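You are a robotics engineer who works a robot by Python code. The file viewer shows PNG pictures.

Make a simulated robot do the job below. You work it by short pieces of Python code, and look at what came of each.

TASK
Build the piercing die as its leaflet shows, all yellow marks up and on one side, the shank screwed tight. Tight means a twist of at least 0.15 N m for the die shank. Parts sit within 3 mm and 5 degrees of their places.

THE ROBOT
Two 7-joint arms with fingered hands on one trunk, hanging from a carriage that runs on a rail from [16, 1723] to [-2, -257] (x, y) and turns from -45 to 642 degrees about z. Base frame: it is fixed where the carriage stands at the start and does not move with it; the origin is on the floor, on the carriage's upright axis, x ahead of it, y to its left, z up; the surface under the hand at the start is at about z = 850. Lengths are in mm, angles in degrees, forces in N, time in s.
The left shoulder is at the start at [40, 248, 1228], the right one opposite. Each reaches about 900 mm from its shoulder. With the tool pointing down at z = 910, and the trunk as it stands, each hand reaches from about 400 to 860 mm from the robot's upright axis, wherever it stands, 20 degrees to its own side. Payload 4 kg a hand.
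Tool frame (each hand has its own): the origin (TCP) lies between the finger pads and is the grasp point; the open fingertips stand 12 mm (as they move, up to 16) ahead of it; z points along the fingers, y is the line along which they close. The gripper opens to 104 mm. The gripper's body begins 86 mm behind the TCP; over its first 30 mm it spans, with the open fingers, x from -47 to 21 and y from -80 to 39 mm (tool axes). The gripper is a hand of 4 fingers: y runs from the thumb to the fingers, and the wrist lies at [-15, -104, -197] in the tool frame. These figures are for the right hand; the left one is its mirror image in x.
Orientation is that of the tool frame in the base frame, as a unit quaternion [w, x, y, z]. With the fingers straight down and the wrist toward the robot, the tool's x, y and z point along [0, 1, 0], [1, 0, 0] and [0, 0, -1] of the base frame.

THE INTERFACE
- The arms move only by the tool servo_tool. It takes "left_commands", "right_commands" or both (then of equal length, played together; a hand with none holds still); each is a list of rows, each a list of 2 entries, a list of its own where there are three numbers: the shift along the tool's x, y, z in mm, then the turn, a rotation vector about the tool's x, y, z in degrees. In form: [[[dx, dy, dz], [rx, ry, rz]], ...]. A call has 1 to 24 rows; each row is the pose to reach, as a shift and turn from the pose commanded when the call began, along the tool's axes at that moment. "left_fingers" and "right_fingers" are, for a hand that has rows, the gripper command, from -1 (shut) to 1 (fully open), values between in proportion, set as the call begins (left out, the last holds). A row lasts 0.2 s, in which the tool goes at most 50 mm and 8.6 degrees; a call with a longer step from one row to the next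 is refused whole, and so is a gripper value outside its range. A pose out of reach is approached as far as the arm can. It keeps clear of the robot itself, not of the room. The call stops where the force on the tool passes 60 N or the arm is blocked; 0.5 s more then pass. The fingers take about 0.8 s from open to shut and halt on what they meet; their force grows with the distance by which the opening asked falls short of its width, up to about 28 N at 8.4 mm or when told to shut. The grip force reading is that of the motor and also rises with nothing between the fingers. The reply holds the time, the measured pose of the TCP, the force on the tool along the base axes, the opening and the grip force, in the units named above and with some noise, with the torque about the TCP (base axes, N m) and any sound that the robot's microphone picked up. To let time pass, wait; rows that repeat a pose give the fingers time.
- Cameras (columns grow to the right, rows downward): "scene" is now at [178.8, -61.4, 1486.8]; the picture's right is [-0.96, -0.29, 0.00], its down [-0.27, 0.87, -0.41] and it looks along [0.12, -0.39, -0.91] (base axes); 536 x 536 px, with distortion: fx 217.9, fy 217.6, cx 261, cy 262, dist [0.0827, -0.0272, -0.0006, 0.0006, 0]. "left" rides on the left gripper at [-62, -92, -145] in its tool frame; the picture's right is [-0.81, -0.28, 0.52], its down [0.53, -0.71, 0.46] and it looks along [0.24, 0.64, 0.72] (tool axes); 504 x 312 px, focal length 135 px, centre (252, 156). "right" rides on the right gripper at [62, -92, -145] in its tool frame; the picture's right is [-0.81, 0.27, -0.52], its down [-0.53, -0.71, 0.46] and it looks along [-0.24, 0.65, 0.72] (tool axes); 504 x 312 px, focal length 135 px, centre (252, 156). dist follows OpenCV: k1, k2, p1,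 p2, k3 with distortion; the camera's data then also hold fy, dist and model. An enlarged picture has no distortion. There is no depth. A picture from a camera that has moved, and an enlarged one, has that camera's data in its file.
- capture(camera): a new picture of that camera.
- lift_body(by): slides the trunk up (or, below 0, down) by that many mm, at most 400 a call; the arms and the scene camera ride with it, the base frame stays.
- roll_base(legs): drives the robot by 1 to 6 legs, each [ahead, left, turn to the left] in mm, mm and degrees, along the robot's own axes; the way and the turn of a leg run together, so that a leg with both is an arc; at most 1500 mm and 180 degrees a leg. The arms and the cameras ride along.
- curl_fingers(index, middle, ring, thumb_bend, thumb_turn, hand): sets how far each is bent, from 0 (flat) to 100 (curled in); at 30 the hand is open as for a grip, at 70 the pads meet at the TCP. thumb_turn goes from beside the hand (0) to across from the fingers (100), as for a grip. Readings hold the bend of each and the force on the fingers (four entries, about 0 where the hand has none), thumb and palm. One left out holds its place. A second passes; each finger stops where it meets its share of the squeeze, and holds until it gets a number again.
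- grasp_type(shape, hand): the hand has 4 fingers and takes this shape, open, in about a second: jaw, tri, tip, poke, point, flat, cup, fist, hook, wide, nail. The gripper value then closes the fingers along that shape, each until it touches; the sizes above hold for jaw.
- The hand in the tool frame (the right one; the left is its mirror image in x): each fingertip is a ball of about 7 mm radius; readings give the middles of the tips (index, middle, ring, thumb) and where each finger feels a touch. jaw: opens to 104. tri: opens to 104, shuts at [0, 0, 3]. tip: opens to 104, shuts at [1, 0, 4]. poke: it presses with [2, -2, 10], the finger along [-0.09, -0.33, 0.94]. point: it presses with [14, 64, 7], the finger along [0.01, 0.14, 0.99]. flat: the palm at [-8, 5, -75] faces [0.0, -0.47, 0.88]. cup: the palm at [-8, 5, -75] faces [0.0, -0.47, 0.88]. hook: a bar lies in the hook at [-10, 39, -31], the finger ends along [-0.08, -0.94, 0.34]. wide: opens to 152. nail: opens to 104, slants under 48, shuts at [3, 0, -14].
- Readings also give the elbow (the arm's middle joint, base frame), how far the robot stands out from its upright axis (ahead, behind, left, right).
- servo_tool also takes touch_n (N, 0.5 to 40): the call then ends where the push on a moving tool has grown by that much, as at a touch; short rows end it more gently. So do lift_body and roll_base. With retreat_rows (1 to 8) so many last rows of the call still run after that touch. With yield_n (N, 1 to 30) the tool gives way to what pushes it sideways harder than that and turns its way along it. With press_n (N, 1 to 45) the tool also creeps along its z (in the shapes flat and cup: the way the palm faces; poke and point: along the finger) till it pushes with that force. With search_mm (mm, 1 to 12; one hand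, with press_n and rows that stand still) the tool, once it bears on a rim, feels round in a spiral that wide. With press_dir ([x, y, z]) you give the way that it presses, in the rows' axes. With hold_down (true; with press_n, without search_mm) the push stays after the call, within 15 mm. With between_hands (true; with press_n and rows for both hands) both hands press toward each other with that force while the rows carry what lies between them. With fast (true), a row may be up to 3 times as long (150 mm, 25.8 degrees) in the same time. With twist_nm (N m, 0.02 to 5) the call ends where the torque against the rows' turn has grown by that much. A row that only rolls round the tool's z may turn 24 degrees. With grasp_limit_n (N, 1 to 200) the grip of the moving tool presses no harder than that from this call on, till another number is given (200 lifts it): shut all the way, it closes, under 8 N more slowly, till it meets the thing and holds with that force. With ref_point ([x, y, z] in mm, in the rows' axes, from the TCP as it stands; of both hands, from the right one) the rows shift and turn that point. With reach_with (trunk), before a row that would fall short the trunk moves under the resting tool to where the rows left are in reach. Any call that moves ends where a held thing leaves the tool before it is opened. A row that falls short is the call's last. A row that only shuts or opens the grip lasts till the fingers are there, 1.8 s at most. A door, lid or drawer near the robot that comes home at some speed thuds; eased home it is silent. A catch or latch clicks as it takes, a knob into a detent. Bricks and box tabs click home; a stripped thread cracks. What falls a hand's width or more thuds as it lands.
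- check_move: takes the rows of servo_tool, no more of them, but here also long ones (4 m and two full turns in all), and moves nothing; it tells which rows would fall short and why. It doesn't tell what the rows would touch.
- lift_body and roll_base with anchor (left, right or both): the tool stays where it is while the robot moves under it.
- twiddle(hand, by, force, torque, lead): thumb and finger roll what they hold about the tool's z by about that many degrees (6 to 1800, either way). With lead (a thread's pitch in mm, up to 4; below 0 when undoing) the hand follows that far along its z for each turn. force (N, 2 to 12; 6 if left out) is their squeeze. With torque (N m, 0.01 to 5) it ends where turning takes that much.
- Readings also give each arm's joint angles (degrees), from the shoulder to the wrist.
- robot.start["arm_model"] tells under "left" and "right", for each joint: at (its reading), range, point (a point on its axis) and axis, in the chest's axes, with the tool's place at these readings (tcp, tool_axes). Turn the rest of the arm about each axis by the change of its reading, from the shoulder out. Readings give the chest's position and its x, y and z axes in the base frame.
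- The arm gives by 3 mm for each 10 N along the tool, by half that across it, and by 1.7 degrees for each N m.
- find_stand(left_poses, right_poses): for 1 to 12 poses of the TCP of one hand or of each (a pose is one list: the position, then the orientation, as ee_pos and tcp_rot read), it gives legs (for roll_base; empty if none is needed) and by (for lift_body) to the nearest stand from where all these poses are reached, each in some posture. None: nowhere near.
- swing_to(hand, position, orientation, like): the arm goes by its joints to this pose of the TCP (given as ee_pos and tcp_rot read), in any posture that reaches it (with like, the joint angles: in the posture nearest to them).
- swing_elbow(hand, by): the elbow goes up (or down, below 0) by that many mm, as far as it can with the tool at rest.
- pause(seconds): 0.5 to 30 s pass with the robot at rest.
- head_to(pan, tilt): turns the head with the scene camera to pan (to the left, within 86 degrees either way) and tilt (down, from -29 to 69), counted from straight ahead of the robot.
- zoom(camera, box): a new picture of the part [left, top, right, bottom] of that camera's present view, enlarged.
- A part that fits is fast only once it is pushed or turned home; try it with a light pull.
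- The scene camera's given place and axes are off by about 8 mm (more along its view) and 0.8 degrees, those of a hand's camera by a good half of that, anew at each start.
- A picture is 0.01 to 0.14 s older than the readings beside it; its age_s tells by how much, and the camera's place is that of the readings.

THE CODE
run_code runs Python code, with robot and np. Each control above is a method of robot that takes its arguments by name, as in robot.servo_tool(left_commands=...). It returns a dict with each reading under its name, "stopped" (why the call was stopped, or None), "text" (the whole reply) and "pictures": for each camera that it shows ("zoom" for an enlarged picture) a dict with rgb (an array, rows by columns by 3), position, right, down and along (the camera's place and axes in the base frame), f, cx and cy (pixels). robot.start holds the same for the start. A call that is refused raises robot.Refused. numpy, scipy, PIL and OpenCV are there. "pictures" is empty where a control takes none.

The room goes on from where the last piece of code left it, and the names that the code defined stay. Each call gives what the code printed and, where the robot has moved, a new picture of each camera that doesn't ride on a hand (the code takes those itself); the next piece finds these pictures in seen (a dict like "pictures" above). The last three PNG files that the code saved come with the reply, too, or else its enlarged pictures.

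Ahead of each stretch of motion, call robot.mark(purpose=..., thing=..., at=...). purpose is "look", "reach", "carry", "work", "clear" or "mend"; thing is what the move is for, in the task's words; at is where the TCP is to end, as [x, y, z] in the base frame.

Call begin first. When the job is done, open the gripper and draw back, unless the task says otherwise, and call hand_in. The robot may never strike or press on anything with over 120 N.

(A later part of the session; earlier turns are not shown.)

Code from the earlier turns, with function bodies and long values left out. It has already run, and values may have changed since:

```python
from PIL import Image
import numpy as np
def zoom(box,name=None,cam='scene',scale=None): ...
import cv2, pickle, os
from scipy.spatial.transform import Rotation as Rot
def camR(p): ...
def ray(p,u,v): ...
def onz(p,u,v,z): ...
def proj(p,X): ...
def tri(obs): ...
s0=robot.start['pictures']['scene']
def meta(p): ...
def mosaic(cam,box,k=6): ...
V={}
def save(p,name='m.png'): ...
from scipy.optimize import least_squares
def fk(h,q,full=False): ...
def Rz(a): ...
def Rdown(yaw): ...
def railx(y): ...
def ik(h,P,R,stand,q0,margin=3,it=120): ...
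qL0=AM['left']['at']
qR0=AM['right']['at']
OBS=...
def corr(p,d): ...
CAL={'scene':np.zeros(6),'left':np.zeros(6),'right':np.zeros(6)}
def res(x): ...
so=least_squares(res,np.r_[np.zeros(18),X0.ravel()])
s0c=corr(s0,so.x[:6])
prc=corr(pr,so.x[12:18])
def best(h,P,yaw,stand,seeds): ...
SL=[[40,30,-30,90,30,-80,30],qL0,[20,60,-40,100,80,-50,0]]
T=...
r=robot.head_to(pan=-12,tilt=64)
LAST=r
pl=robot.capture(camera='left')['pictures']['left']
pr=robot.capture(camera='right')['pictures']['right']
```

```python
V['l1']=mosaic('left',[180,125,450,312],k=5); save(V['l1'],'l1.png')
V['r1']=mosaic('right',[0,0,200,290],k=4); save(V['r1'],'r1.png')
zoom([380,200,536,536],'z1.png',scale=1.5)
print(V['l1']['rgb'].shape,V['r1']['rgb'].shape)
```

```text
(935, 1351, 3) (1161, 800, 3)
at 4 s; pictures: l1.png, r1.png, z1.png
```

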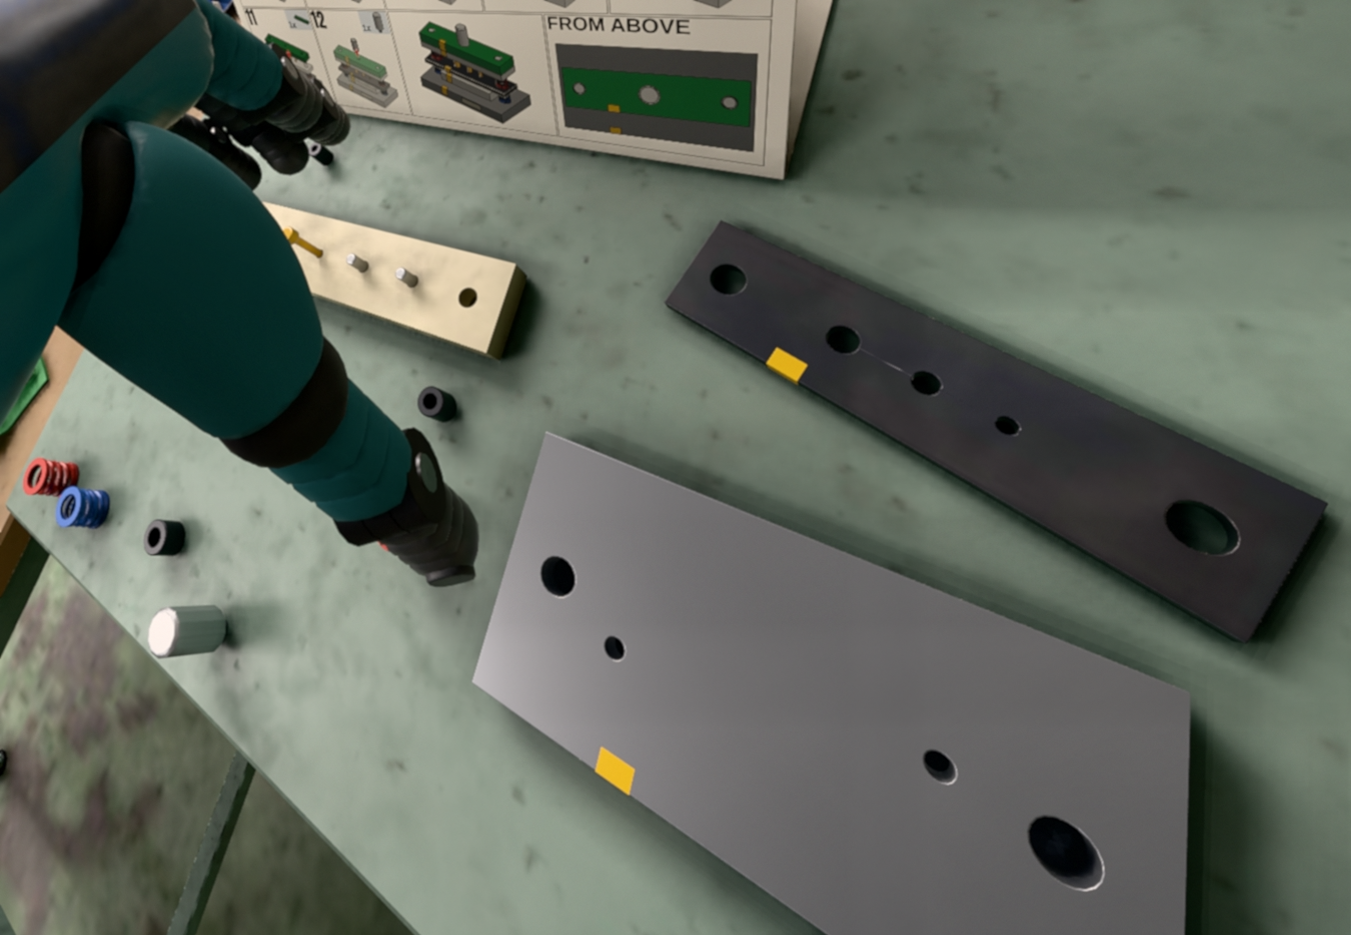

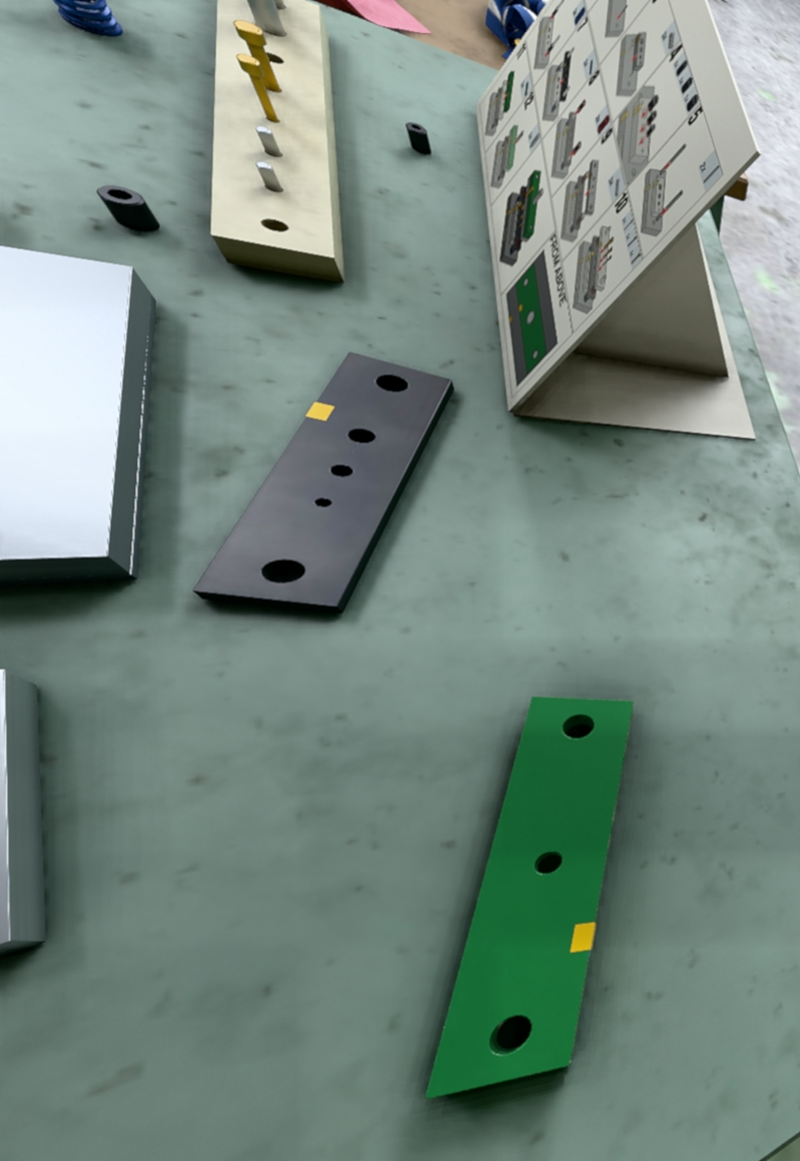

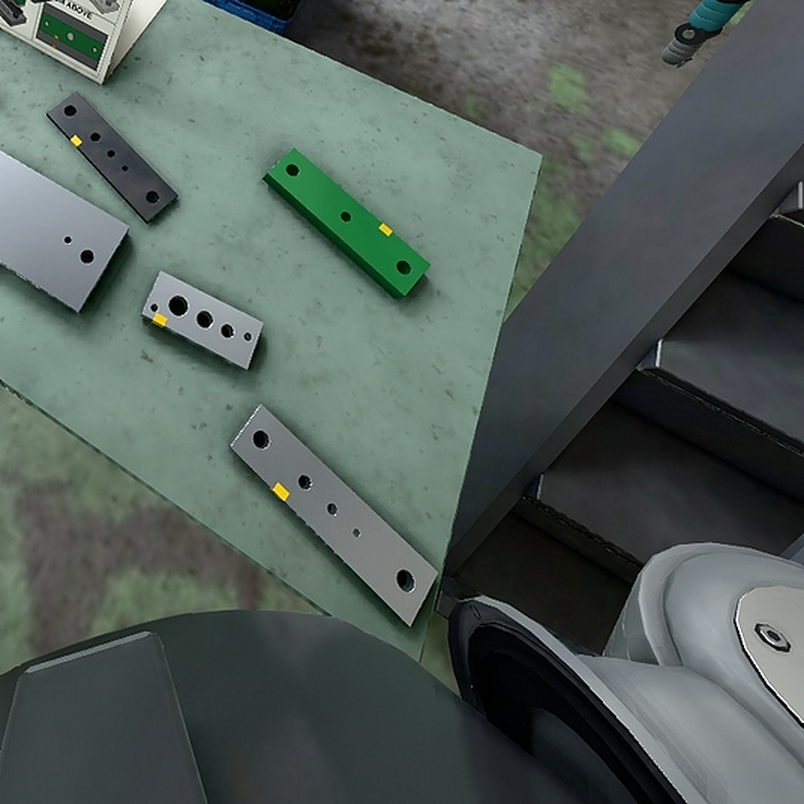

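```python
from scipy.ndimage import map_coordinates, gaussian_filter1d
def samp(p,X):
    uv=proj(p,X.reshape(-1,3))-0.5
    im=p['rgb']
    out=np.stack([map_coordinates(im[...,c].astype(np.float32),[uv[:,1],uv[:,0]],order=1,mode='constant',cval=np.nan) for c in range(3)],-1)
    return out.reshape(X.shape[:-1]+(3,))
def fitcirc(p,C,r,sign=0,w=1.5,n=72,fixr=False,its=3,ang=None):
    """horizontal circle near C; sign=+1 brighter outside, -1 brighter inside, 0 any"""
    C=np.array(C,float);th=np.linspace(0,2*np.pi,n,endpoint=False) if ang is None else np.radians(np.linspace(ang[0],ang[1],n))
    U=np.c_[np.cos(th),np.sin(th),0*th]
    for it in range(its):
        ww=w if it==0 else max(0.7,w/2)
        rr=np.arange(r-ww-0.5,r+ww+0.5,0.05)
        S=samp(p,C+U[:,None,:]*rr[None,:,None])
        G=gaussian_filter1d(S,3,axis=1,order=1)
        g=np.linalg.norm(G,axis=2) if sign==0 else sign*G.sum(2)
        g=np.nan_to_num(g,nan=-1e9);g[:,:10]=-1e9;g[:,-10:]=-1e9
        k=g.argmax(1);ok=(k>10)&(k<len(rr)-11)&(g.max(1)>0)
        if ok.sum()<10: return C,r,9
        P=(C+U*rr[k][:,None])[ok,:2]
        f=(lambda x:np.linalg.norm(P-x[:2],axis=1)-(r if fixr else x[2]))
        s=least_squares(f,np.r_[C[:2],r],loss='cauchy',f_scale=0.12)
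        C=np.r_[s.x[:2],C[2]];r=r if fixr else s.x[2]
    return C,r,float(np.median(np.abs(s.fun)))
def add(view,**kw):
    for n,uv in kw.items(): OBS.setdefault(n,{})[view]=uv
add('s1',bPL=(270,579),bDL=(302,635),bDR=(509,714),bPR=(559,757),bFL=(156,653),bBL=(302,465),bBR=(667,681),bFR=(536,900),
 stPL=(514.5,381.5),st1=(579.5,449.5),st2=(620,492),st3=(655.5,529),stPR=(727,604),red1=(111,514),btnM=(184.5,417),dow1=(135,245),dow2=(194.5,278),leafR=(597,314),
 gPa=(1087,534),gC=(1224,654),gPb=(1374,784),dDL=(732,888.5),d1=(794,883),d2=(862,918),d3=(920,948),dDR=(973,963),
 hPL=(1007,1228),h1=(1119,1338),h2=(1190,1407),h3=(1252,1468),hPR=(1379,1591))
add('s0',bBR=(1464,816),bFR=(1393,1068),stPR=(1501.5,725.5),gPa=(1823.5,574),dDL=(1578.5,1004),d1=(1635,983),d2=(1707,999),d3=(1768,1012.5),dDR=(1819.5,1012.5))
add('l1',bPL=(558,576),bDL=(614.5,648),bDR=(940,767),bPR=(1066.5,853),bFL=(472,682),bBL=(546,432),bBR=(1190,690),stPL=(728,279),st1=(843,339.5),st2=(927,383),st3=(1008,425.5),stPR=(1203,528),
 rack8=(467.5,297.5),btnM=(430,401),btnL=(157,538),shank=(163,632),red2=(36,477),blue2=(70,508),dow1=(350,260),dow2=(399,274),leafR=(784,179))
add('r1',stPL=(392,383),st1=(362,435.5),st2=(342,470.5),st3=(323,502.5),stPR=(283.5,570.5),gPa=(578.5,726.5),gC=(548.5,862.5),gPb=(511,1034.5),rack8=(275,225),bBL=(134,266),bBR=(108,556),
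 btnM=(118,193.5),btnS=(416,126.5),dow1=(263,129.5),dow2=(263,164.5),leafR=(510,411),punS=(248,59),punM=(246,26))
RAD=dict(bPL=(8,1),bPR=(8,1),bDL=(4.3,1),bDR=(4.3,1),stPL=(8,1),stPR=(8,1),st1=(6.3,1),st2=(4.8,1),st3=(3.3,1),gPa=(8,1),gPb=(8,1),gC=(5.7,1),dDL=(4.3,1),dDR=(4.3,1),d1=(11.3,1),d2=(9.3,1),d3=(7.3,1),
 hPL=(8,1),hPR=(8,1),h1=(6.3,1),h2=(4.8,1),h3=(3.3,1),rack8=(6.5,1),rack3=(6.5,1),btnM=(9,0),btnL=(11,0),btnS=(7,0),red1=(14,0),red2=(14,0),blue1=(14,0),blue2=(14,0))
PLANES=[['bPL','bPR','bDL','bDR','bFL','bBL','bBR','bFR'],['stPL','st1','st2','st3','stPR'],['gPa','gC','gPb'],['dDL','d1','d2','d3','dDR'],['rack8','rack3'],['dow1','dow2'],['pil1','pil2'],['red1','red2'],['blue1','blue2'],['btnL','btnM','btnS']]
SIG={}  # (name,view)->px sigma
PTS={};DV={}
def cam(k):
    return corr(corr(V[k],CAL[V[k]['cam']]),DV.get(k,np.zeros(6)))
def BA(extra=None,verbose=True):
    from scipy.sparse import lil_matrix
    names=[n for n in OBS if len(OBS[n])>1];views=sorted({k for n in names for k in OBS[n]})
    X0=np.array([PTS[n] if n in PTS else tri([(cam(k),*uv) for k,uv in OBS[n].items()])[0] for n in names]);idx={n:i for i,n in enumerate(names)}
    per={k:([idx[n] for n in names if k in OBS[n]],np.array([OBS[n][k] for n in names if k in OBS[n]],float),np.array([SIG.get((n,k),1.0) for n in names if k in OBS[n]])) for k in views}
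    nv=len(views)
    def res(x):
        C={'scene':x[:6],'left':x[6:12],'right':x[12:18]};D=x[18:18+6*nv].reshape(-1,6);X=x[18+6*nv:].reshape(-1,3);out=[]
        for k,d in zip(views,D):
            i,uv,sg=per[k];out.append(((proj(corr(corr(V[k],C[V[k]['cam']]),d),X[i])-uv)/sg[:,None]).ravel())
        out.append(x[:18]/[4,4,6,.5,.5,.5,2.5,2.5,3,.3,.3,.3,2.5,2.5,3,.3,.3,.3])
        out.append((D/VSIG).ravel())
        for g in PLANES:
            z=np.array([X[idx[n],2] for n in g if n in idx])
            if len(z)>1: out.append((z-z.mean())/0.1)
        if extra: out.append(np.array(extra({n:X[i] for n,i in idx.items()})))
        return np.concatenate(out)
    x0=np.r_[CAL['scene'],CAL['left'],CAL['right'],np.ravel([DV.get(k,np.zeros(6)) for k in views]),X0.ravel()]
    so=least_squares(res,x0,loss='soft_l1',f_scale=2)
    x=so.x;CAL.update(scene=x[:6],left=x[6:12],right=x[12:18])
    for k,d in zip(views,x[18:18+6*nv].reshape(-1,6)):DV[k]=d
    for n,P in zip(names,x[18+6*nv:].reshape(-1,3)):PTS[n]=P
    if verbose:
        cov=np.linalg.inv(so.jac.T@so.jac);sd=np.sqrt(np.diag(cov))
        print('cal',x[:18].reshape(3,6),'\nsd',sd[:18].reshape(3,6),'rms',np.sqrt(np.mean(so.fun**2)),'pt sd',sd[18+6*nv:18+6*nv+3])
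        for k in views:
            i,uv,sg=per[k];e=np.linalg.norm(proj(cam(k),x[18+6*nv:].reshape(-1,3)[i])-uv,axis=1)
            print(k,DV[k],'px %.2f'%np.median(e),[(names[j],round(v,1)) for j,v in zip(i,e) if v>2])
VSIG=np.array([.25,.25,.25,.03,.03,.03])
BA()
def refine(views=None,verbose=True):
    for n,(r,sg) in RAD.items():
        rs=[]
        for k,uv in OBS.get(n,{}).items():
            if views and k not in views: continue
            c=cam(k);z=PTS[n][2] if n in PTS else 875
            C,rr,e=fitcirc(c,onz(c,*uv,z),r,sg,w=1.0)
            if e<0.15: OBS[n][k]=tuple(proj(c,C)[0]);SIG[n,k]=0.3 if sg else 0.5
            rs.append('%s %.2f/%.2f'%(k,rr,e))
        if verbose and rs:print(n,rs)
refine();BA()
for n,P in PTS.items():print(n,P)
```

```text
cal [[ 7.09  3.41 -5.58 -0.06  0.68  0.6 ]
 [ 0.73 -0.54  2.21 -0.14 -0.67 -0.07]
 [ 0.2   0.15 -1.69 -0.27  0.02 -0.37]] 
sd [[1.2  1.67 1.9  0.12 0.13 0.16]
 [1.29 1.37 1.92 0.13 0.13 0.14]
 [2.02 1.65 2.08 0.14 0.14 0.14]] rms 0.5903428437112249 pt sd [1.36 1.15 2.9 ]
l0 [-0.05  0.03  0.03 -0.   -0.   -0.  ] px 0.88 [('shank', np.float64(2.3))]
l1 [ 0.05 -0.04 -0.01  0.   -0.    0.  ] px 0.54 []
r0 [ 0.05  0.08  0.06  0.    0.01 -0.01] px 0.63 []
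r1 [-0.05 -0.08 -0.07 -0.01 -0.01  0.01] px 0.51 [('bBL', np.float64(2.6))]
s0 [ 0.06  0.02 -0.03 -0.    0.01  0.01] px 0.76 [('punM', np.float64(2.0))]
s1 [-0.04 -0.    0.03  0.   -0.01 -0.  ] px 0.36 [('bBR', np.float64(2.7))]
bPL ['s0 8.27/0.06', 'r0 8.08/0.09', 'l0 8.11/0.05', 's1 8.29/0.05', 'l1 8.03/0.05']
bPR ['s0 8.24/0.05', 's1 8.25/0.05', 'l1 8.10/0.05']
bDL ['s0 4.35/0.05', 'r0 4.12/0.05', 'l0 4.21/0.05', 's1 4.33/0.06', 'l1 4.10/0.05']
bDR ['s0 4.33/0.05', 's1 4.31/0.05', 'l1 4.18/0.05']
stPL ['s0 8.47/0.05', 'r0 8.24/0.06', 's1 8.46/0.05', 'l1 8.16/0.06', 'r1 8.07/0.09']
stPR ['s1 8.44/0.05', 's0 8.42/0.05', 'l1 8.22/0.09', 'r1 8.21/0.05']
st1 ['s0 6.61/0.05', 'r0 6.41/0.05', 's1 6.62/0.05', 'l1 6.37/0.06', 'r1 6.25/0.06']
st2 ['s0 5.09/0.06', 'r0 4.94/0.05', 's1 5.14/0.05', 'l1 4.90/0.05', 'r1 4.82/0.06']
st3 ['s0 3.63/0.05', 'r0 3.52/0.05', 's1 3.66/0.06', 'l1 3.44/0.05', 'r1 3.40/0.08']
gPa ['s1 8.43/0.05', 's0 8.36/0.10', 'r1 8.10/0.05']
gPb ['s1 8.37/0.05', 'r1 8.19/0.05']
gC ['s1 6.35/0.05', 'r1 6.15/0.05']
dDL ['s1 4.32/0.05', 's0 4.32/0.05']
dDR ['s1 4.32/0.05', 's0 4.28/0.05']
d1 ['s1 11.11/0.05', 's0 11.08/0.10']
d2 ['s1 9.15/0.05', 's0 9.13/0.05']
d3 ['s1 7.20/0.05', 's0 7.15/0.05']
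hPL ['s1 8.22/0.05']
hPR ['s1 8.23/0.05']
h1 ['s1 6.17/0.04']
h2 ['s1 4.71/0.05']
h3 ['s1 3.33/0.05']
rack8 ['s0 6.41/0.06', 'r0 6.07/0.06', 'l0 6.30/0.05', 'l1 6.03/0.05', 'r1 6.13/0.10']
rack3 ['s0 6.36/0.05', 'r0 5.77/0.18', 'l0 5.92/0.13']
btnM ['s0 8.88/0.08', 'r0 8.63/0.16', 'l0 8.84/0.06', 's1 8.85/0.09', 'l1 8.26/0.15', 'r1 8.45/0.19']
btnL ['s0 10.08/0.11', 'r0 10.88/0.11', 'l0 10.76/0.10', 'l1 11.07/0.10']
btnS ['s0 6.13/0.10', 'r0 6.93/0.12', 'l0 6.28/0.13', 'r1 6.71/0.23']
red1 ['s0 13.28/0.08', 'r0 13.30/0.04', 'l0 13.22/0.05', 's1 13.28/0.06']
red2 ['s0 13.29/0.06', 'r0 13.51/0.18', 'l0 13.87/0.23', 'l1 13.63/0.14']
blue1 ['s0 13.31/0.09', 'r0 13.78/0.16', 'l0 13.47/0.12']
blue2 ['s0 13.36/0.05', 'r0 13.49/0.16', 'l0 13.65/0.21', 'l1 13.85/0.16']
cal [[ 7.7   3.96 -4.83 -0.03  0.63  0.66]
 [ 0.52 -0.77  2.4  -0.18 -0.62 -0.08]
 [ 0.1   0.27 -1.93 -0.28  0.05 -0.34]] 
sd [[0.76 1.3  1.83 0.08 0.09 0.15]
 [1.22 1.29 1.88 0.1  0.1  0.13]
 [1.98 1.59 2.05 0.11 0.11 0.13]] rms 0.5970767529327166 pt sd [1.29 1.11 2.83]
l0 [-0.07  0.02 -0.02 -0.01 -0.01 -0.  ] px 0.61 [('shank', np.float64(2.3))]
l1 [ 0.07 -0.02  0.04  0.01  0.    0.  ] px 0.22 [('bBR', np.float64(2.0))]
r0 [ 0.03  0.09  0.09  0.01  0.01 -0.02] px 0.55 [('bBL', np.float64(2.0))]
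r1 [-0.02 -0.08 -0.11 -0.01 -0.    0.01] px 0.20 [('bBL', np.float64(2.7))]
s0 [ 0.05  0.03 -0.02 -0.01  0.02  0.  ] px 0.24 [('punM', np.float64(2.4))]
s1 [-0.02 -0.02  0.02  0.01 -0.01  0.  ] px 0.11 [('bBR', np.float64(2.7))]
bPL [ 383.22 -168.26  878.59]
bDL [ 352.5  -153.07  878.53]
bPR [ 213.96 -166.82  878.55]
bDR [ 244.85 -172.04  878.55]
bFL [ 408.18 -109.01  878.53]
bBL [ 407.28 -227.7   878.54]
rack8 [ 477.07 -284.63  875.76]
rack3 [ 685.91 -286.2   875.77]
dow2 [ 518.72 -284.69  892.15]
dow1 [ 560.18 -285.01  892.15]
punS [ 602.3  -285.47  915.79]
punM [ 643.1  -285.58  916.98]
punL [ 788.33 -462.66  911.74]
pil1 [ 767.63 -286.35  983.91]
pil2 [ 726.25 -286.3   983.89]
btnS [ 653.02 -368.19  873.59]
btnM [ 479.51 -219.28  873.55]
btnL [643.77 -68.64 873.54]
red1 [ 469.43 -153.4   885.92]
red2 [779.31 -52.87 885.93]
blue1 [ 695.28 -193.97  882.14]
blue2 [730.3  -50.86 882.14]
shank [576.31 -45.32 905.59]
stPL [ 343.81 -333.76  863.81]
st1 [ 291.91 -316.37  863.81]
st2 [ 260.79 -305.99  863.82]
st3 [ 234.36 -297.14  863.81]
leafR [ 328.92 -397.44  859.61]
leafL [ 744.3  -413.69  860.77]
tabFL [841.54  -6.72 854.5 ]
bBR [ 188.86 -226.38  878.53]
bFR [ 189.45 -107.    878.55]
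stPR [ 183.34 -280.05  863.83]
gPa [  42.83 -403.67  876.3 ]
gC [ -37.84 -378.32  876.31]
gPb [-118.45 -352.99  876.34]
dDL [ 116.64 -156.67  877.21]
d1 [  93.95 -173.05  877.21]
d2 [  61.33 -175.17  877.21]
d3 [  33.66 -176.97  877.21]
dDR [  11.3  -183.38  877.21]
at 4 s; pictures: none, as the robot has not moved
```

```python
from scipy.spatial.transform import Slerp
LOG=[]
def q2R(q): return Rot.from_quat([q[1],q[2],q[3],q[0]]).as_matrix()
def R2q(R):
    q=Rot.from_matrix(R).as_quat();return [float(q[3]),float(q[0]),float(q[1]),float(q[2])]
def yawof(R): return np.degrees(np.arctan2(R[1,1],R[0,1]))
def tool(h): return np.array(LAST[h+'_ee_pos'],float),q2R(LAST[h+'_tcp_rot'])
def rep(r,h,full=False):
    global LAST
    LAST=r
    R=q2R(r[h+'_tcp_rot'])
    print('t%.1f'%r['time'],h,np.array(r[h+'_ee_pos']),'yaw %.1f'%yawof(R),'tilt',np.degrees(R[:2,2]),'F',r[h+'_wrist_force'],'T',r[h+'_torque'],'w',r[h+'_gripper_width'],'g',r[h+'_grasp_force'],'ff',r[h+'_finger forces'],'| stop:',r['stopped'])
    known={'time','left_','right_','trunk travel','robot x','stands out','chest ','head pan'}
    for ln in r['text'].split('\n'):
        if not any(ln.startswith(k) for k in known) or 'touch' in ln: print('   >',ln)
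    if full: print('   tips',r[h+'_fingertips'],'q',r[h+'_joint angles'],'elb',r[h+'_elbow'],'chest',r['chest position'])
    return r
def path(P0,R0,wps,v=40,w=7.0,blend=25,nmin=2):
    """wps: list of (P,R or None); returns list of poses with smooth start/stop"""
    Ps=[np.array(P0,float)];Rs=[R0]
    for P,R in wps: Ps.append(np.array(P,float));Rs.append(Rs[-1] if R is None else R)
    seg=[max(np.linalg.norm(Ps[i+1]-Ps[i]),np.degrees(Rot.from_matrix(Rs[i].T@Rs[i+1]).magnitude())*v/w,1e-3) for i in range(len(wps))]
    S=np.r_[0,np.cumsum(seg)];L=S[-1];Ps=np.array(Ps);sl=Slerp(S,Rot.from_matrix(Rs))
    def at(s):
        b=min(blend,s,L-s);ss=np.clip(s+np.linspace(-b,b,9),0,L)
        return np.array([np.interp(ss,S,Ps[:,k]).mean() for k in range(3)]),sl(ss).mean().as_matrix()
    n=max(nmin,int(np.ceil(L/v+1.6)))
    sp=np.minimum(1,np.minimum(np.arange(n)+0.8,n-np.arange(n)-0.4)/2.2);s=np.cumsum(sp)/sp.sum()*L
    return [at(min(x,L)) for x in s]
def torows(P0,R0,poses):
    return [[[float(x) for x in R0.T@(P-P0)],[float(x) for x in np.degrees(Rot.from_matrix(R0.T@R).as_rotvec())]] for P,R in poses]
def plan(h,wps,**kw):
    P0,R0=tool(h);return torows(P0,R0,path(P0,R0,wps,**kw))
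def chk(h,wps,**kw):
    r=robot.check_move(**{h+'_commands':plan(h,wps,**kw)});print(r['text'])
def go(h,wps,f=None,v=40,w=7.0,blend=25,nmin=2,hold=0,full=False,**kw):
    P0,R0=tool(h);poses=path(P0,R0,wps,v=v,w=w,blend=blend,nmin=nmin);poses+=[poses[-1]]*hold
    while poses:
        ch,poses=poses[:24],poses[24:]
        a={h+'_commands':torows(P0,R0,ch)}
        if f is not None:a[h+'_fingers']=float(f)
        r=rep(robot.servo_tool(**a,**kw),h,full)
        if r['stopped']:break
        P0,R0=ch[-1]
    return r
def fo(wd): return wd/52-1
def mount(h):
    p=robot.capture(camera=h)['pictures'][h];P,R=tool(h)
    m=R.T@(p['position']-P);Rm=R.T@camR(p);LOG.append((h,LAST['time'],P,R,meta(p)))
    return m,np.degrees(Rot.from_matrix(Rm).as_rotvec())
print(LAST['left_ee_pos'],LAST['left_tcp_rot'],mount('left'),mount('right'))
robot.mark(purpose='reach',thing='first dowel',at=[518.7,-284.7,890])
rep(robot.grasp_type(shape='tip',hand='left'),'left',True)
chk('left',[([518.7,-284.7,945],Rdown(-90)),([518.7,-284.7,890],None)])
```

```text
[382.5, -240.3, 1108.0] [0.0, 0.927, 0.374, 0.0] (array([ -61.38,  -91.51, -143.9 ]), array([ -33.4 ,  -48.11, -142.54])) (array([  63.16,  -92.04, -143.2 ]), array([-33.44,  48.25, 142.47]))
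t5.4 left [ 382.5 -240.2 1108. ] yaw -46.1 tilt [0. 0.] F [0.2, 0.2, -0.8] T [0.02, 0.02, 0.01] w 97.8 g 0.1 ff [0.1, 0.0, 0.1, 0.1, 0.0, 0.0] | stop: None
   tips [[-0.2, 58.3, 1.2], [9.5, -4.7, -42.9], [24.5, -7.3, -51.8], [0.0, -58.9, 1.8]] q [57.9, 10.2, -44.1, 108.4, 23.9, -115.1, 51.2] elb [432.0, 89.0, 1074.9] chest [2.9, 125.1, 1228.1]
every row is in reach
left fingertips at the last pose, as now bent (base frame): [[519.0, -343.0, 887.0], [528.0, -281.0, 936.0], [544.0, -277.0, 944.0], [519.0, -225.0, 887.0]]
at 6 s; pictures: scene
```

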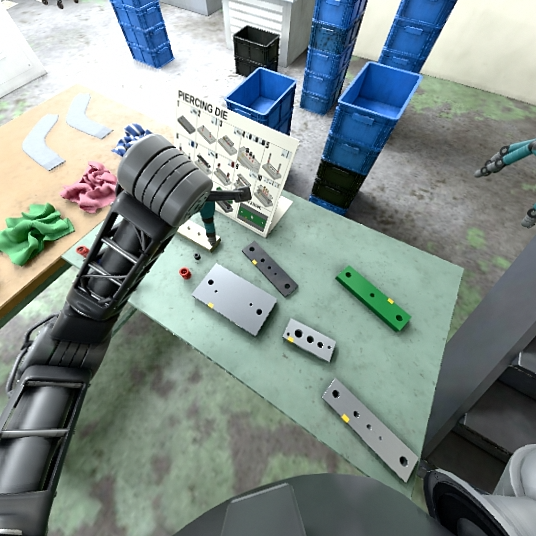

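```python
go('left',[([518.7,-284.7,940],Rdown(-90))],f=fo(28),full=True)
print(mount('left'))
def view(camn,X,half,name=None,k=None):
    """mosaic round world point X, half size in mm"""
    p=robot.capture(camera=camn)['pictures'][camn];c=corr(p,CAL[camn]);uv=proj(c,X)[0]
    d=(np.array(X)-c['position'])@camR(c);hp=half*p['f']/d[2]*np.linalg.norm(d)/d[2]
    W,H=(536,536) if camn=='scene' else (504,312)
    m=mosaic(camn,[max(0,uv[0]-hp),max(0,uv[1]-hp),min(W,uv[0]+hp),min(H,uv[1]+hp)],k=k or 6)
    if name: V[name]=m
    return m
V['l2']=mosaic('left',[200,70,504,312],k=4); save(V['l2'],'l2.png')
m=view('scene',[518,-285,915],70,'s2');save(m,'s2.png')
```

```text
t10.1 left [ 519.1 -286.5  939.1] yaw -89.8 tilt [-0.11 -0.11] F [-0.8, 0.5, 0.4] T [0.0, 0.02, 0.03] w 26.9 g 0.1 ff [0.1, 0.0, 0.1, 0.1, 0.0, 0.0] | stop: None
   > left joints allow a turn about the tool's z of: [60.0, -140.0]
   tips [[-0.3, 20.3, 3.7], [9.2, -4.6, -46.7], [25.9, -7.0, -55.0], [-0.1, -22.0, 3.1]] q [51.3, 21.0, -42.3, 78.0, 52.3, -70.6, -9.5] elb [453.3, 152.0, 1054.6] chest [0.9, 126.1, 1229.2]
(array([ -61.82,  -91.56, -143.76]), array([ -33.5 ,  -48.36, -142.38]))
at 10 s; pictures: scene, l2.png, s2.png
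```

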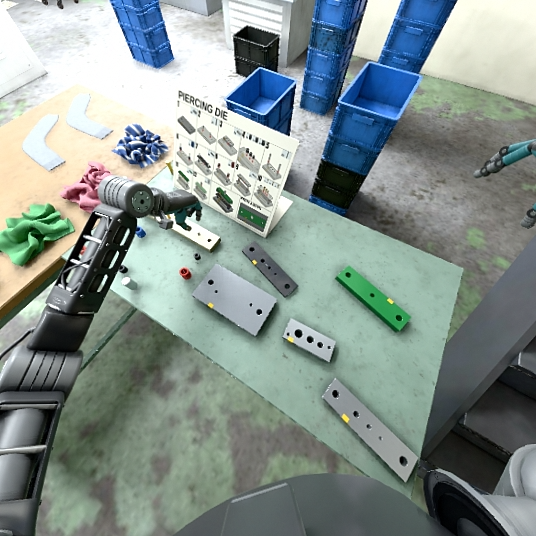

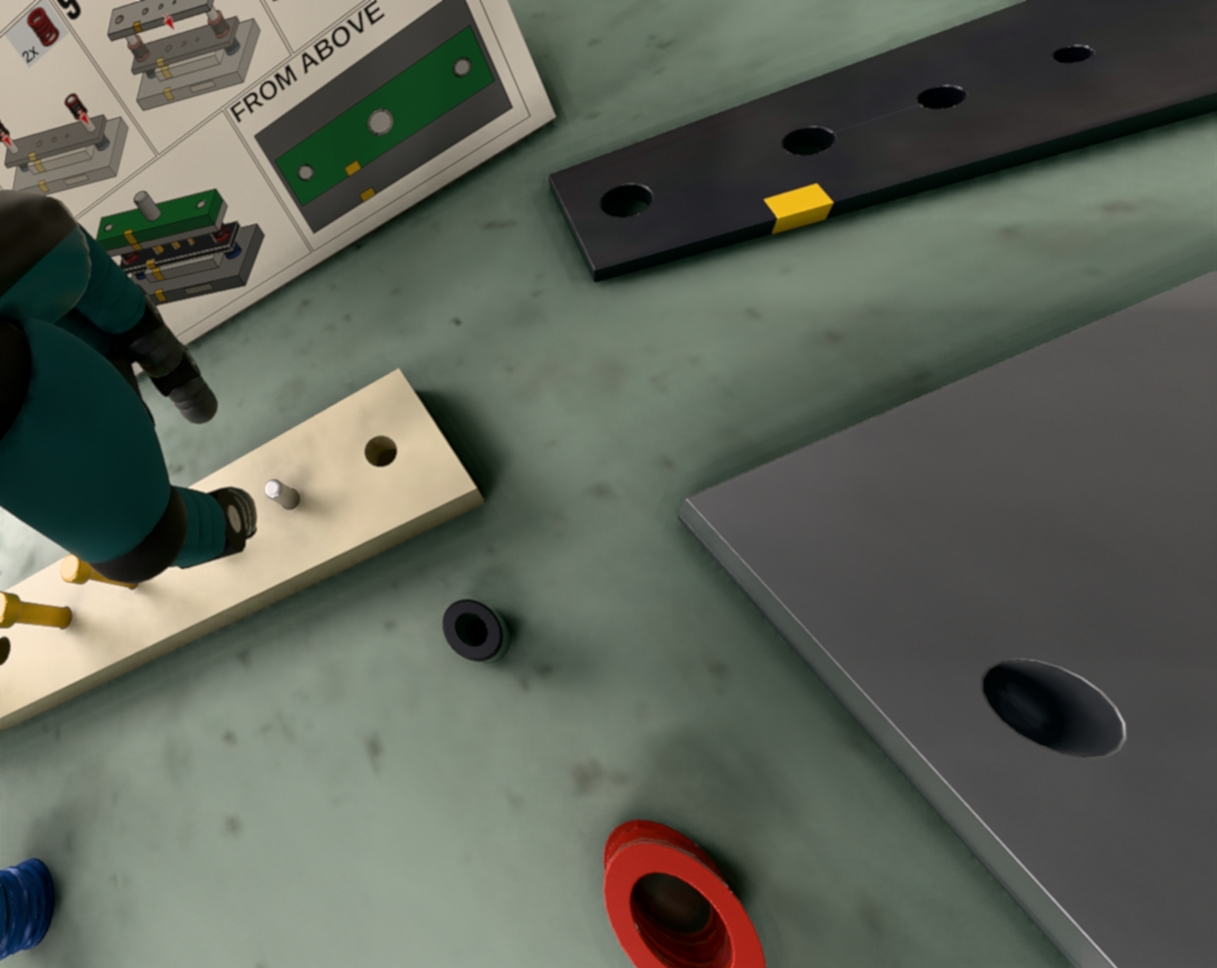

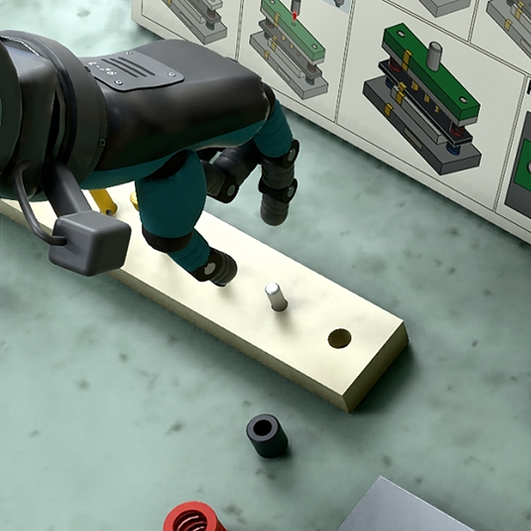

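```python
def auto(view_,names,w=1.5,emax=0.13):
    c=cam(view_);out=[]
    for n in names:
        r,sg=RAD[n];C,rr,e=fitcirc(c,PTS[n],r,sg,w=w)
        ok=e<emax and abs(rr-r)<0.7
        if ok: OBS[n][view_]=tuple(proj(c,C)[0]);SIG[n,view_]=(0.3 if sg else 0.6)*max(1,V[view_]['f']/np.linalg.norm(C-c['position'])/2.5)
        out.append('%s %s r%.2f e%.2f %s'%(n,(C-PTS[n])[:2],rr,e,'' if ok else 'X'))
    print(view_,out)
RAD.update(red1=(13.3,0),red2=(13.3,0),blue1=(13.3,0),blue2=(13.3,0),rack8=(6.25,1),rack3=(6.25,1),bPL=(8.15,1),bPR=(8.15,1),stPL=(8.3,1),stPR=(8.3,1),st1=(6.4,1),st2=(4.9,1),st3=(3.5,1),btnM=(8.85,0))
add('l2',bPL=(1053,708),rack8=(381,451.5),btnM=(472.5,630),stPL=(626,201),st1=(808,141),st2=(941,97),st3=(1073,54),dow2=(274,488),leafR=(555,118),bBL=(688,499),red1=(680,915))
SIG['red1','l2']=10;SIG['bBL','l2']=3;SIG['bPL','l2']=3
BA(verbose=False)
auto('l2',['bPL','rack8','btnM','stPL','st1','st2','st3','red1'])
auto('s2',['rack8','btnM'])
add('s2',dow2=(272.5,289))
BA()
for n in ['bPL','bPR','bDL','bDR','rack8','dow2','dow1','stPL','btnM','bFL','bBL','bFR']:print(n,PTS[n])
print(np.linalg.norm(PTS['bPL']-PTS['bPR']),np.linalg.norm(PTS['bFL']-PTS['bFR']),np.linalg.norm(PTS['bFL']-PTS['bBL']))
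```

```text
l2 ['bPL [ 0.12 -0.21] r8.17 e0.05 ', 'rack8 [-0.1   0.04] r6.29 e0.00 ', 'btnM [-0.08 -0.21] r8.77 e0.00 ', 'stPL [ 0.1  -0.06] r8.21 e0.09 ', 'st1 [0.23 0.01] r6.33 e0.14 X', 'st2 [0.3  0.12] r4.83 e0.15 X', 'st3 [0.42 0.12] r3.34 e0.10 ', 'red1 [-0.16 -0.41] r13.29 e0.05 ']
s2 ['rack8 [ 0.02 -0.06] r6.47 e0.05 ', 'btnM [-0.22 -0.13] r8.95 e0.06 ']
cal [[ 8.61  3.78 -5.81 -0.01  0.71  0.85]
 [ 1.36 -1.71  2.31 -0.02 -0.53  0.03]
 [ 2.52  2.98 -2.1  -0.38  0.13 -0.19]] 
sd [[0.67 1.22 1.9  0.08 0.06 0.08]
 [1.11 1.04 1.53 0.06 0.07 0.08]
 [1.3  1.19 1.62 0.07 0.09 0.08]] rms 0.6112896352606537 pt sd [0.33 0.38 2.1 ]
l0 [ 0.04  0.09  0.22 -0.02 -0.02  0.01] px 0.69 [('shank', np.float64(2.3))]
l1 [ 0.32 -0.04  0.15  0.01  0.01 -0.  ] px 0.23 []
l2 [-0.37 -0.06 -0.44  0.01  0.01 -0.  ] px 0.30 []
r0 [-0.02  0.02  0.08  0.01 -0.   -0.01] px 0.51 []
r1 [ 0.04  0.01 -0.09 -0.01  0.    0.01] px 0.23 [('bBL', np.float64(2.8))]
s0 [ 0.05 -0.04  0.03  0.    0.01  0.  ] px 0.27 [('punM', np.float64(2.4))]
s1 [-0.02  0.04 -0.03 -0.   -0.01 -0.  ] px 0.11 [('bBR', np.float64(2.7))]
s2 [-0.02  0.02 -0.01 -0.   -0.    0.  ] px 0.11 []
bPL [ 383.26 -170.08  876.38]
bPR [ 213.1  -168.03  876.34]
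bDL [ 352.43 -154.7   876.31]
bDR [ 244.13 -173.39  876.33]
rack8 [ 477.21 -287.45  873.54]
dow2 [ 518.97 -287.68  890.02]
dow1 [ 560.79 -288.15  890.02]
stPL [ 343.09 -336.42  861.45]
btnM [ 479.86 -221.78  871.32]
bFL [ 408.55 -110.61  876.31]
bBL [ 407.21 -229.93  876.32]
bFR [ 188.66 -107.8   876.33]
170.16907859719984 219.9114516462752 119.32322785936512
at 10 s; pictures: none, as the robot has not moved
```

```python
def tipsW(h):
    P,R=tool(h);return P+np.array(LAST[h+'_fingertips'])@R.T
def ring(C,r,n=48):
    th=np.linspace(0,2*np.pi,n+1);return np.array(C)+r*np.c_[np.cos(th),np.sin(th),0*th]
def ball(c,C,r):
    d=np.array(C)-c['position'];d/=np.linalg.norm(d);a=np.cross(d,[1,0,0]);a/=np.linalg.norm(a);b=np.cross(d,a);th=np.linspace(0,2*np.pi,49)
    return np.array(C)+r*(np.outer(np.cos(th),a)+np.outer(np.sin(th),b))
def crop(c,X,half,size=560,curves=(),balls=(),gamma=1.0):
    """virtual view aimed at X, upright (world z up), half size in mm"""
    d=np.array(X,float)-c['position'];D=np.linalg.norm(d);d/=D
    rt=np.cross(d,[0,0,1.]);rt/=np.linalg.norm(rt);dn=np.cross(d,rt);F=size/2/half*D
    v=dict(position=c['position'],right=rt,down=dn,along=d,f=F,cx=size/2,cy=size/2)
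    K1=np.array([[c['f'],0,c['cx']-.5],[0,c['f'],c['cy']-.5],[0,0,1]]);K2=np.array([[F,0,size/2-.5],[0,F,size/2-.5],[0,0,1]])
    H=K1@camR(c).T@camR(v)@np.linalg.inv(K2)
    im=cv2.warpPerspective(c['rgb'],H,(size,size),flags=cv2.INTER_CUBIC|cv2.WARP_INVERSE_MAP)
    if gamma!=1: im=(255*(im/255.)**gamma).astype(np.uint8)
    v['rgb']=im.copy()
    cols=[(255,0,255),(0,255,255),(255,128,0),(0,255,0),(255,255,0),(255,0,0)]
    for i,cv in enumerate(list(curves)+[ball(c,b,7) for b in balls]):
        cv2.polylines(im,[((proj(v,cv)-.5)*16).astype(np.int32)],False,cols[i%6],1,cv2.LINE_AA,4)
    v['draw']=im;return v
def show(vs,name='z1.png'): Image.fromarray(np.hstack([v['draw'] for v in vs])).save(name)
T=tipsW('left');print(T)
vs=[crop(cam(k),[519,-287,925],45,curves=[ring(PTS['dow2'],4)],balls=T[[0,3]],gamma=0.6) for k in ('l2','s2')];show(vs)
```

```text
[[ 518.87 -306.81  935.44]
 [ 528.37 -281.77  985.77]
 [ 545.08 -279.29  994.03]
 [ 518.91 -264.51  935.96]]
at 10 s; pictures: z1.png
```

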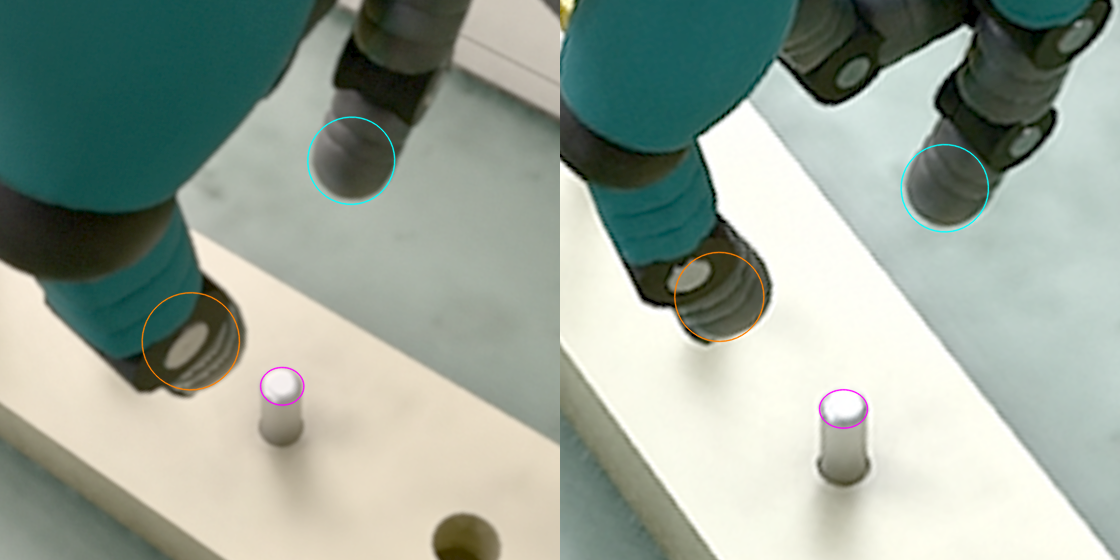

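```python
go('left',[([519.1,-288.1,889],Rdown(-90))],f=fo(20),v=20,full=True)
print(mount('left'))
def look(h,X,half=25,curves=(),name='z1.png',gamma=0.7,cams=None,tips=True,size=560,keep=None):
    out=[];T=tipsW(h)
    for cn in (cams or (h,'scene')):
        m=view(cn,X,half*1.1);c=corr(m,CAL[cn])
        if keep: V[cn[0]+keep]=m
        v=crop(c,X,half,size=size,curves=curves,balls=(T[[0,3]] if tips is True else T[list(tips)]) if tips else (),gamma=gamma);v['src']=c;out.append(v)
    show(out,name);return out
vs=look('left',[519,-288,886],25,curves=[ring(PTS['dow2'],4),ring([519,-287.7,873.5],4.3)])
```

```text
t11.5 left [ 518.2 -284.9  890. ] yaw -90.0 tilt [0.   0.11] F [0.0, -0.9, 0.3] T [0.0, 0.01, -0.05] w 19.8 g 0.0 ff [0.0, 0.0, 0.0, 0.0, 0.0, 0.0] | stop: None
   > left joints allow a turn about the tool's z of: [60.0, -130.0]
   tips [[0.3, 16.5, 4.3], [9.2, -4.6, -46.7], [25.3, -7.2, -55.9], [0.0, -18.2, 2.6]] q [48.0, 20.2, -43.3, 75.0, 51.1, -65.7, -11.9] elb [444.6, 154.1, 1037.5] chest [0.9, 126.3, 1229.2]
(array([ -61.7 ,  -91.39, -144.82]), array([ -33.2 ,  -48.31, -142.49]))
at 12 s; pictures: scene, z1.png
```

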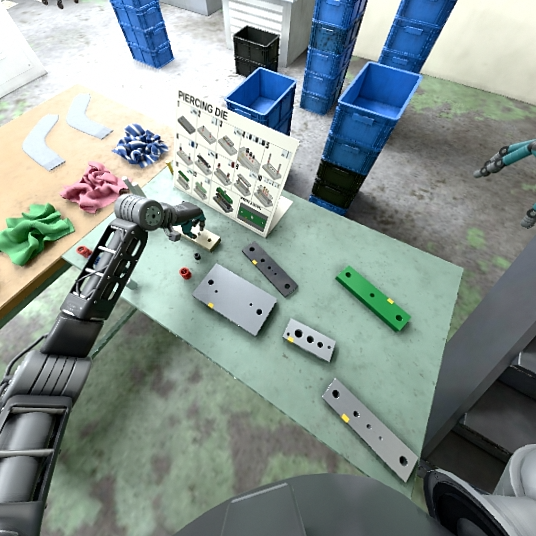

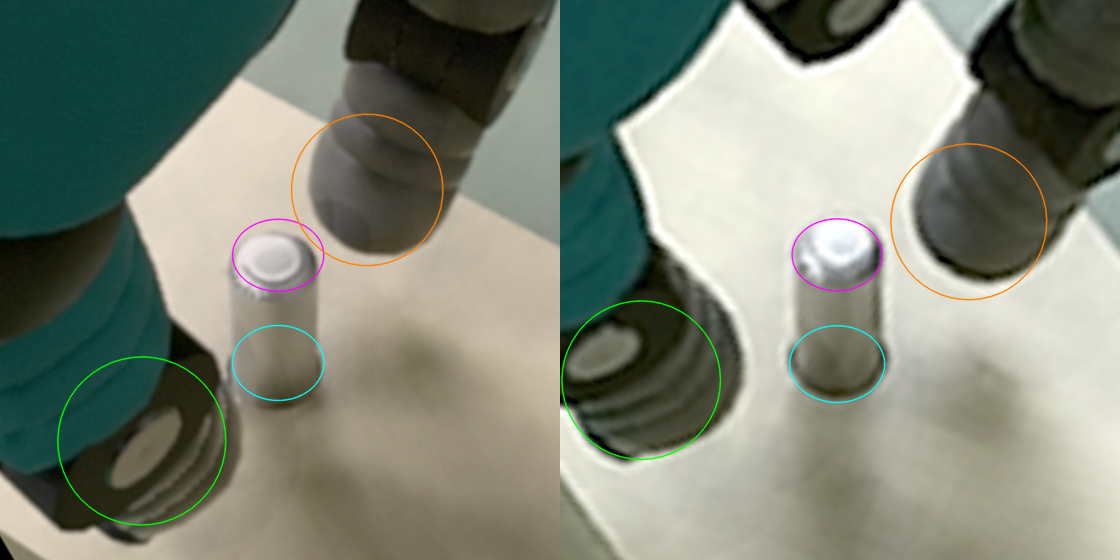

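```python
def campos(h):
    p=robot.capture(camera=h)['pictures'][h];return np.array(p['position']),camR(p)
c0=campos('left')[0]
go('left',[([519.1,-287.3,889],Rdown(-90))],v=20,full=True,hold=1)
print(mount('left'),campos('left')[0]-c0)
vs=look('left',[519,-288,886],25,curves=[ring(PTS['dow2'],4),ring([519,-287.7,873.5],4.3)])
```

```text
t12.4 left [ 520.3 -288.5  888.5] yaw -90.0 tilt [0.   0.11] F [0.1, -0.1, 0.7] T [-0.01, 0.01, 0.01] w 20.3 g 0.1 ff [0.0, 0.0, 0.0, 0.0, 0.1, 0.0] | stop: None
   > left joints allow a turn about the tool's z of: [60.0, -130.0]
   tips [[0.3, 16.5, 4.3], [9.2, -4.6, -46.7], [25.3, -7.2, -55.9], [0.0, -18.2, 2.6]] q [48.4, 19.7, -43.4, 73.8, 51.2, -65.4, -12.5] elb [444.3, 152.6, 1040.1] chest [0.9, 126.2, 1229.2]
(array([ -63.3 ,  -89.79, -145.22]), array([ -33.3 ,  -48.28, -142.35])) [ 0.5 -5.2 -1.1]
at 12 s; pictures: scene, z1.png
```

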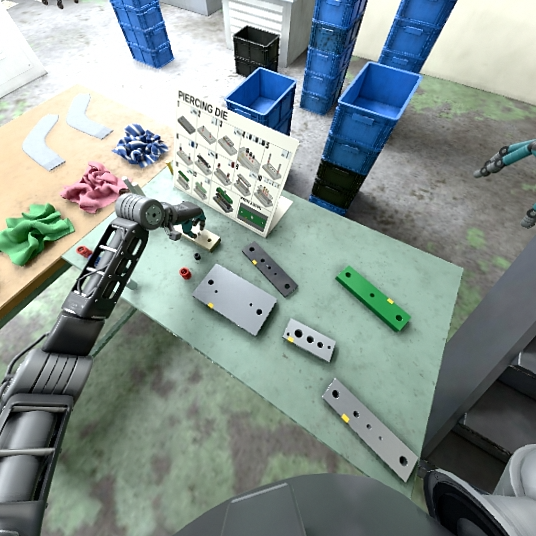

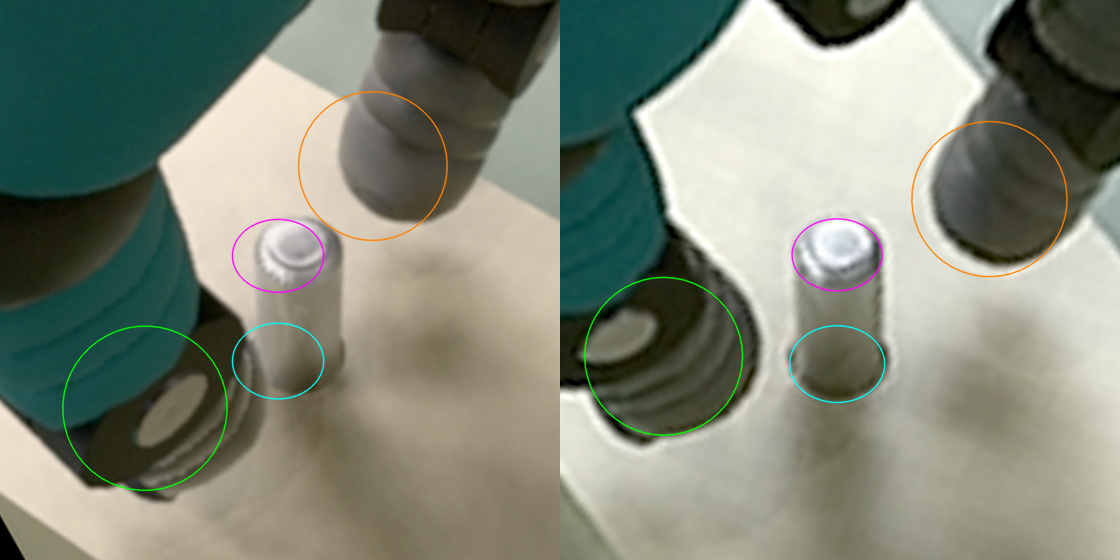

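```python
MNT={'left':(np.array([-61.7,-91.6,-144.9]),Rot.from_rotvec(np.radians([-33.35,-48.25,-142.45])).as_matrix()),
     'right':(np.array([61.7,-91.6,-144.9]),Rot.from_rotvec(np.radians([-33.35,48.25,142.45])).as_matrix())}
def rebase(m,P=None,R=None):
    h=m['cam']
    if h=='scene': return m
    if P is None: P,R=tool(h)
    m.setdefault('given',(m['position'],camR(m)))
    m['position']=P+R@MNT[h][0];m['right'],m['down'],m['along']=(R@MNT[h][1]).T;m['tool']=(P,R);return m
st=robot.start
rebase(V['l0'],np.array(st['left_ee_pos']),q2R(st['left_tcp_rot']));rebase(V['r0'],np.array(st['right_ee_pos']),q2R(st['right_tcp_rot']))
rebase(V['l1'],*LOG[0][2:4]);rebase(V['r1'],*LOG[1][2:4]);rebase(V['l2'],*LOG[2][2:4])
_mosaic=mosaic
def mosaic(cam,box,k=6): return rebase(_mosaic(cam,box,k))
V['l3']=mosaic('left',[240,60,504,312],k=4)
VSIG=np.array([.25,.25,.25,.05,.05,.05])
BA(verbose=False)
auto('l3',['rack8','btnM','stPL','st1','st2','st3','red1'],w=2.5)
BA(verbose=False);auto('l3',['rack8','btnM','stPL','st1','st2','st3','red1'],w=1)
BA()
for n in ['bPL','bPR','bDL','bDR','rack8','dow2','dow1','stPL','btnM']:print(n,PTS[n])
print(np.linalg.norm(PTS['bPL']-PTS['bPR']),np.linalg.norm(PTS['bFL']-PTS['bFR']),np.linalg.norm(PTS['bFL']-PTS['bBL']))
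save(V['l3'],'l3.png')
vs=look('left',[519,-288,886],25,curves=[ring(PTS['dow2'],4),ring([519,-287.7,873.5],4.3)])
```

```text
l3 ['rack8 [0.4  0.62] r6.39 e0.03 ', 'btnM [0.3  0.38] r8.81 e0.00 ', 'stPL [0.71 0.65] r8.21 e0.09 ', 'st1 [0.96 0.56] r6.31 e0.10 ', 'st2 [0. 0.] r4.90 e9.00 X', 'st3 [0. 0.] r3.50 e9.00 X', 'red1 [0.51 0.35] r13.56 e0.05 ']
l3 ['rack8 [-0.02  0.06] r6.41 e0.05 ', 'btnM [-0.08 -0.03] r8.83 e0.00 ', 'stPL [-0.03 -0.  ] r8.24 e0.10 ', 'st1 [ 0.02 -0.02] r6.33 e0.08 ', 'st2 [0. 0.] r4.90 e9.00 X', 'st3 [0. 0.] r3.50 e9.00 X', 'red1 [0.09 0.04] r13.60 e0.05 ']
cal [[ 8.16  3.55 -6.98  0.04  0.68  0.65]
 [ 0.7  -0.93  2.76 -0.07 -0.63 -0.11]
 [ 2.29  1.6  -1.23 -0.34  0.13 -0.29]] 
sd [[0.66 1.2  1.85 0.08 0.07 0.1 ]
 [1.06 1.02 1.49 0.07 0.08 0.09]
 [1.27 1.14 1.6  0.08 0.1  0.09]] rms 0.6101369503247158 pt sd [0.34 0.33 2.03]
l0 [-0.03  0.02  0.06  0.03 -0.    0.09] px 0.68 [('red2', np.float64(2.0))]
l1 [ 0.26  0.03  0.17 -0.05  0.   -0.09] px 0.39 [('dow2', np.float64(2.1))]
l2 [-0.26  0.15 -0.19 -0.02 -0.02  0.  ] px 0.42 []
l3 [ 0.03 -0.22 -0.02  0.03  0.01 -0.01] px 0.18 []
r0 [ 0.04 -0.03  0.02  0.01  0.02  0.03] px 0.53 []
r1 [-0.02  0.05 -0.03 -0.02 -0.01 -0.04] px 0.24 [('bBL', np.float64(2.9))]
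s0 [ 0.01 -0.02  0.01  0.01  0.01  0.  ] px 0.29 [('punM', np.float64(2.4))]
s1 [ 0.01  0.02 -0.02 -0.   -0.    0.  ] px 0.13 [('bBR', np.float64(2.6))]
s2 [-0.    0.01 -0.   -0.01 -0.    0.  ] px 0.09 []
bPL [ 383.97 -169.85  876.35]
bPR [ 213.52 -168.34  876.3 ]
bDL [ 353.04 -154.55  876.29]
bDR [ 244.62 -173.61  876.3 ]
rack8 [ 478.57 -287.15  873.41]
dow2 [ 520.44 -287.25  889.89]
dow1 [ 562.35 -287.57  889.88]
stPL [ 344.3  -336.68  861.5 ]
btnM [ 480.97 -221.36  871.13]
170.45774970573999 220.27178378716656 119.51732220349491
at 12 s; pictures: l3.png, z1.png
```

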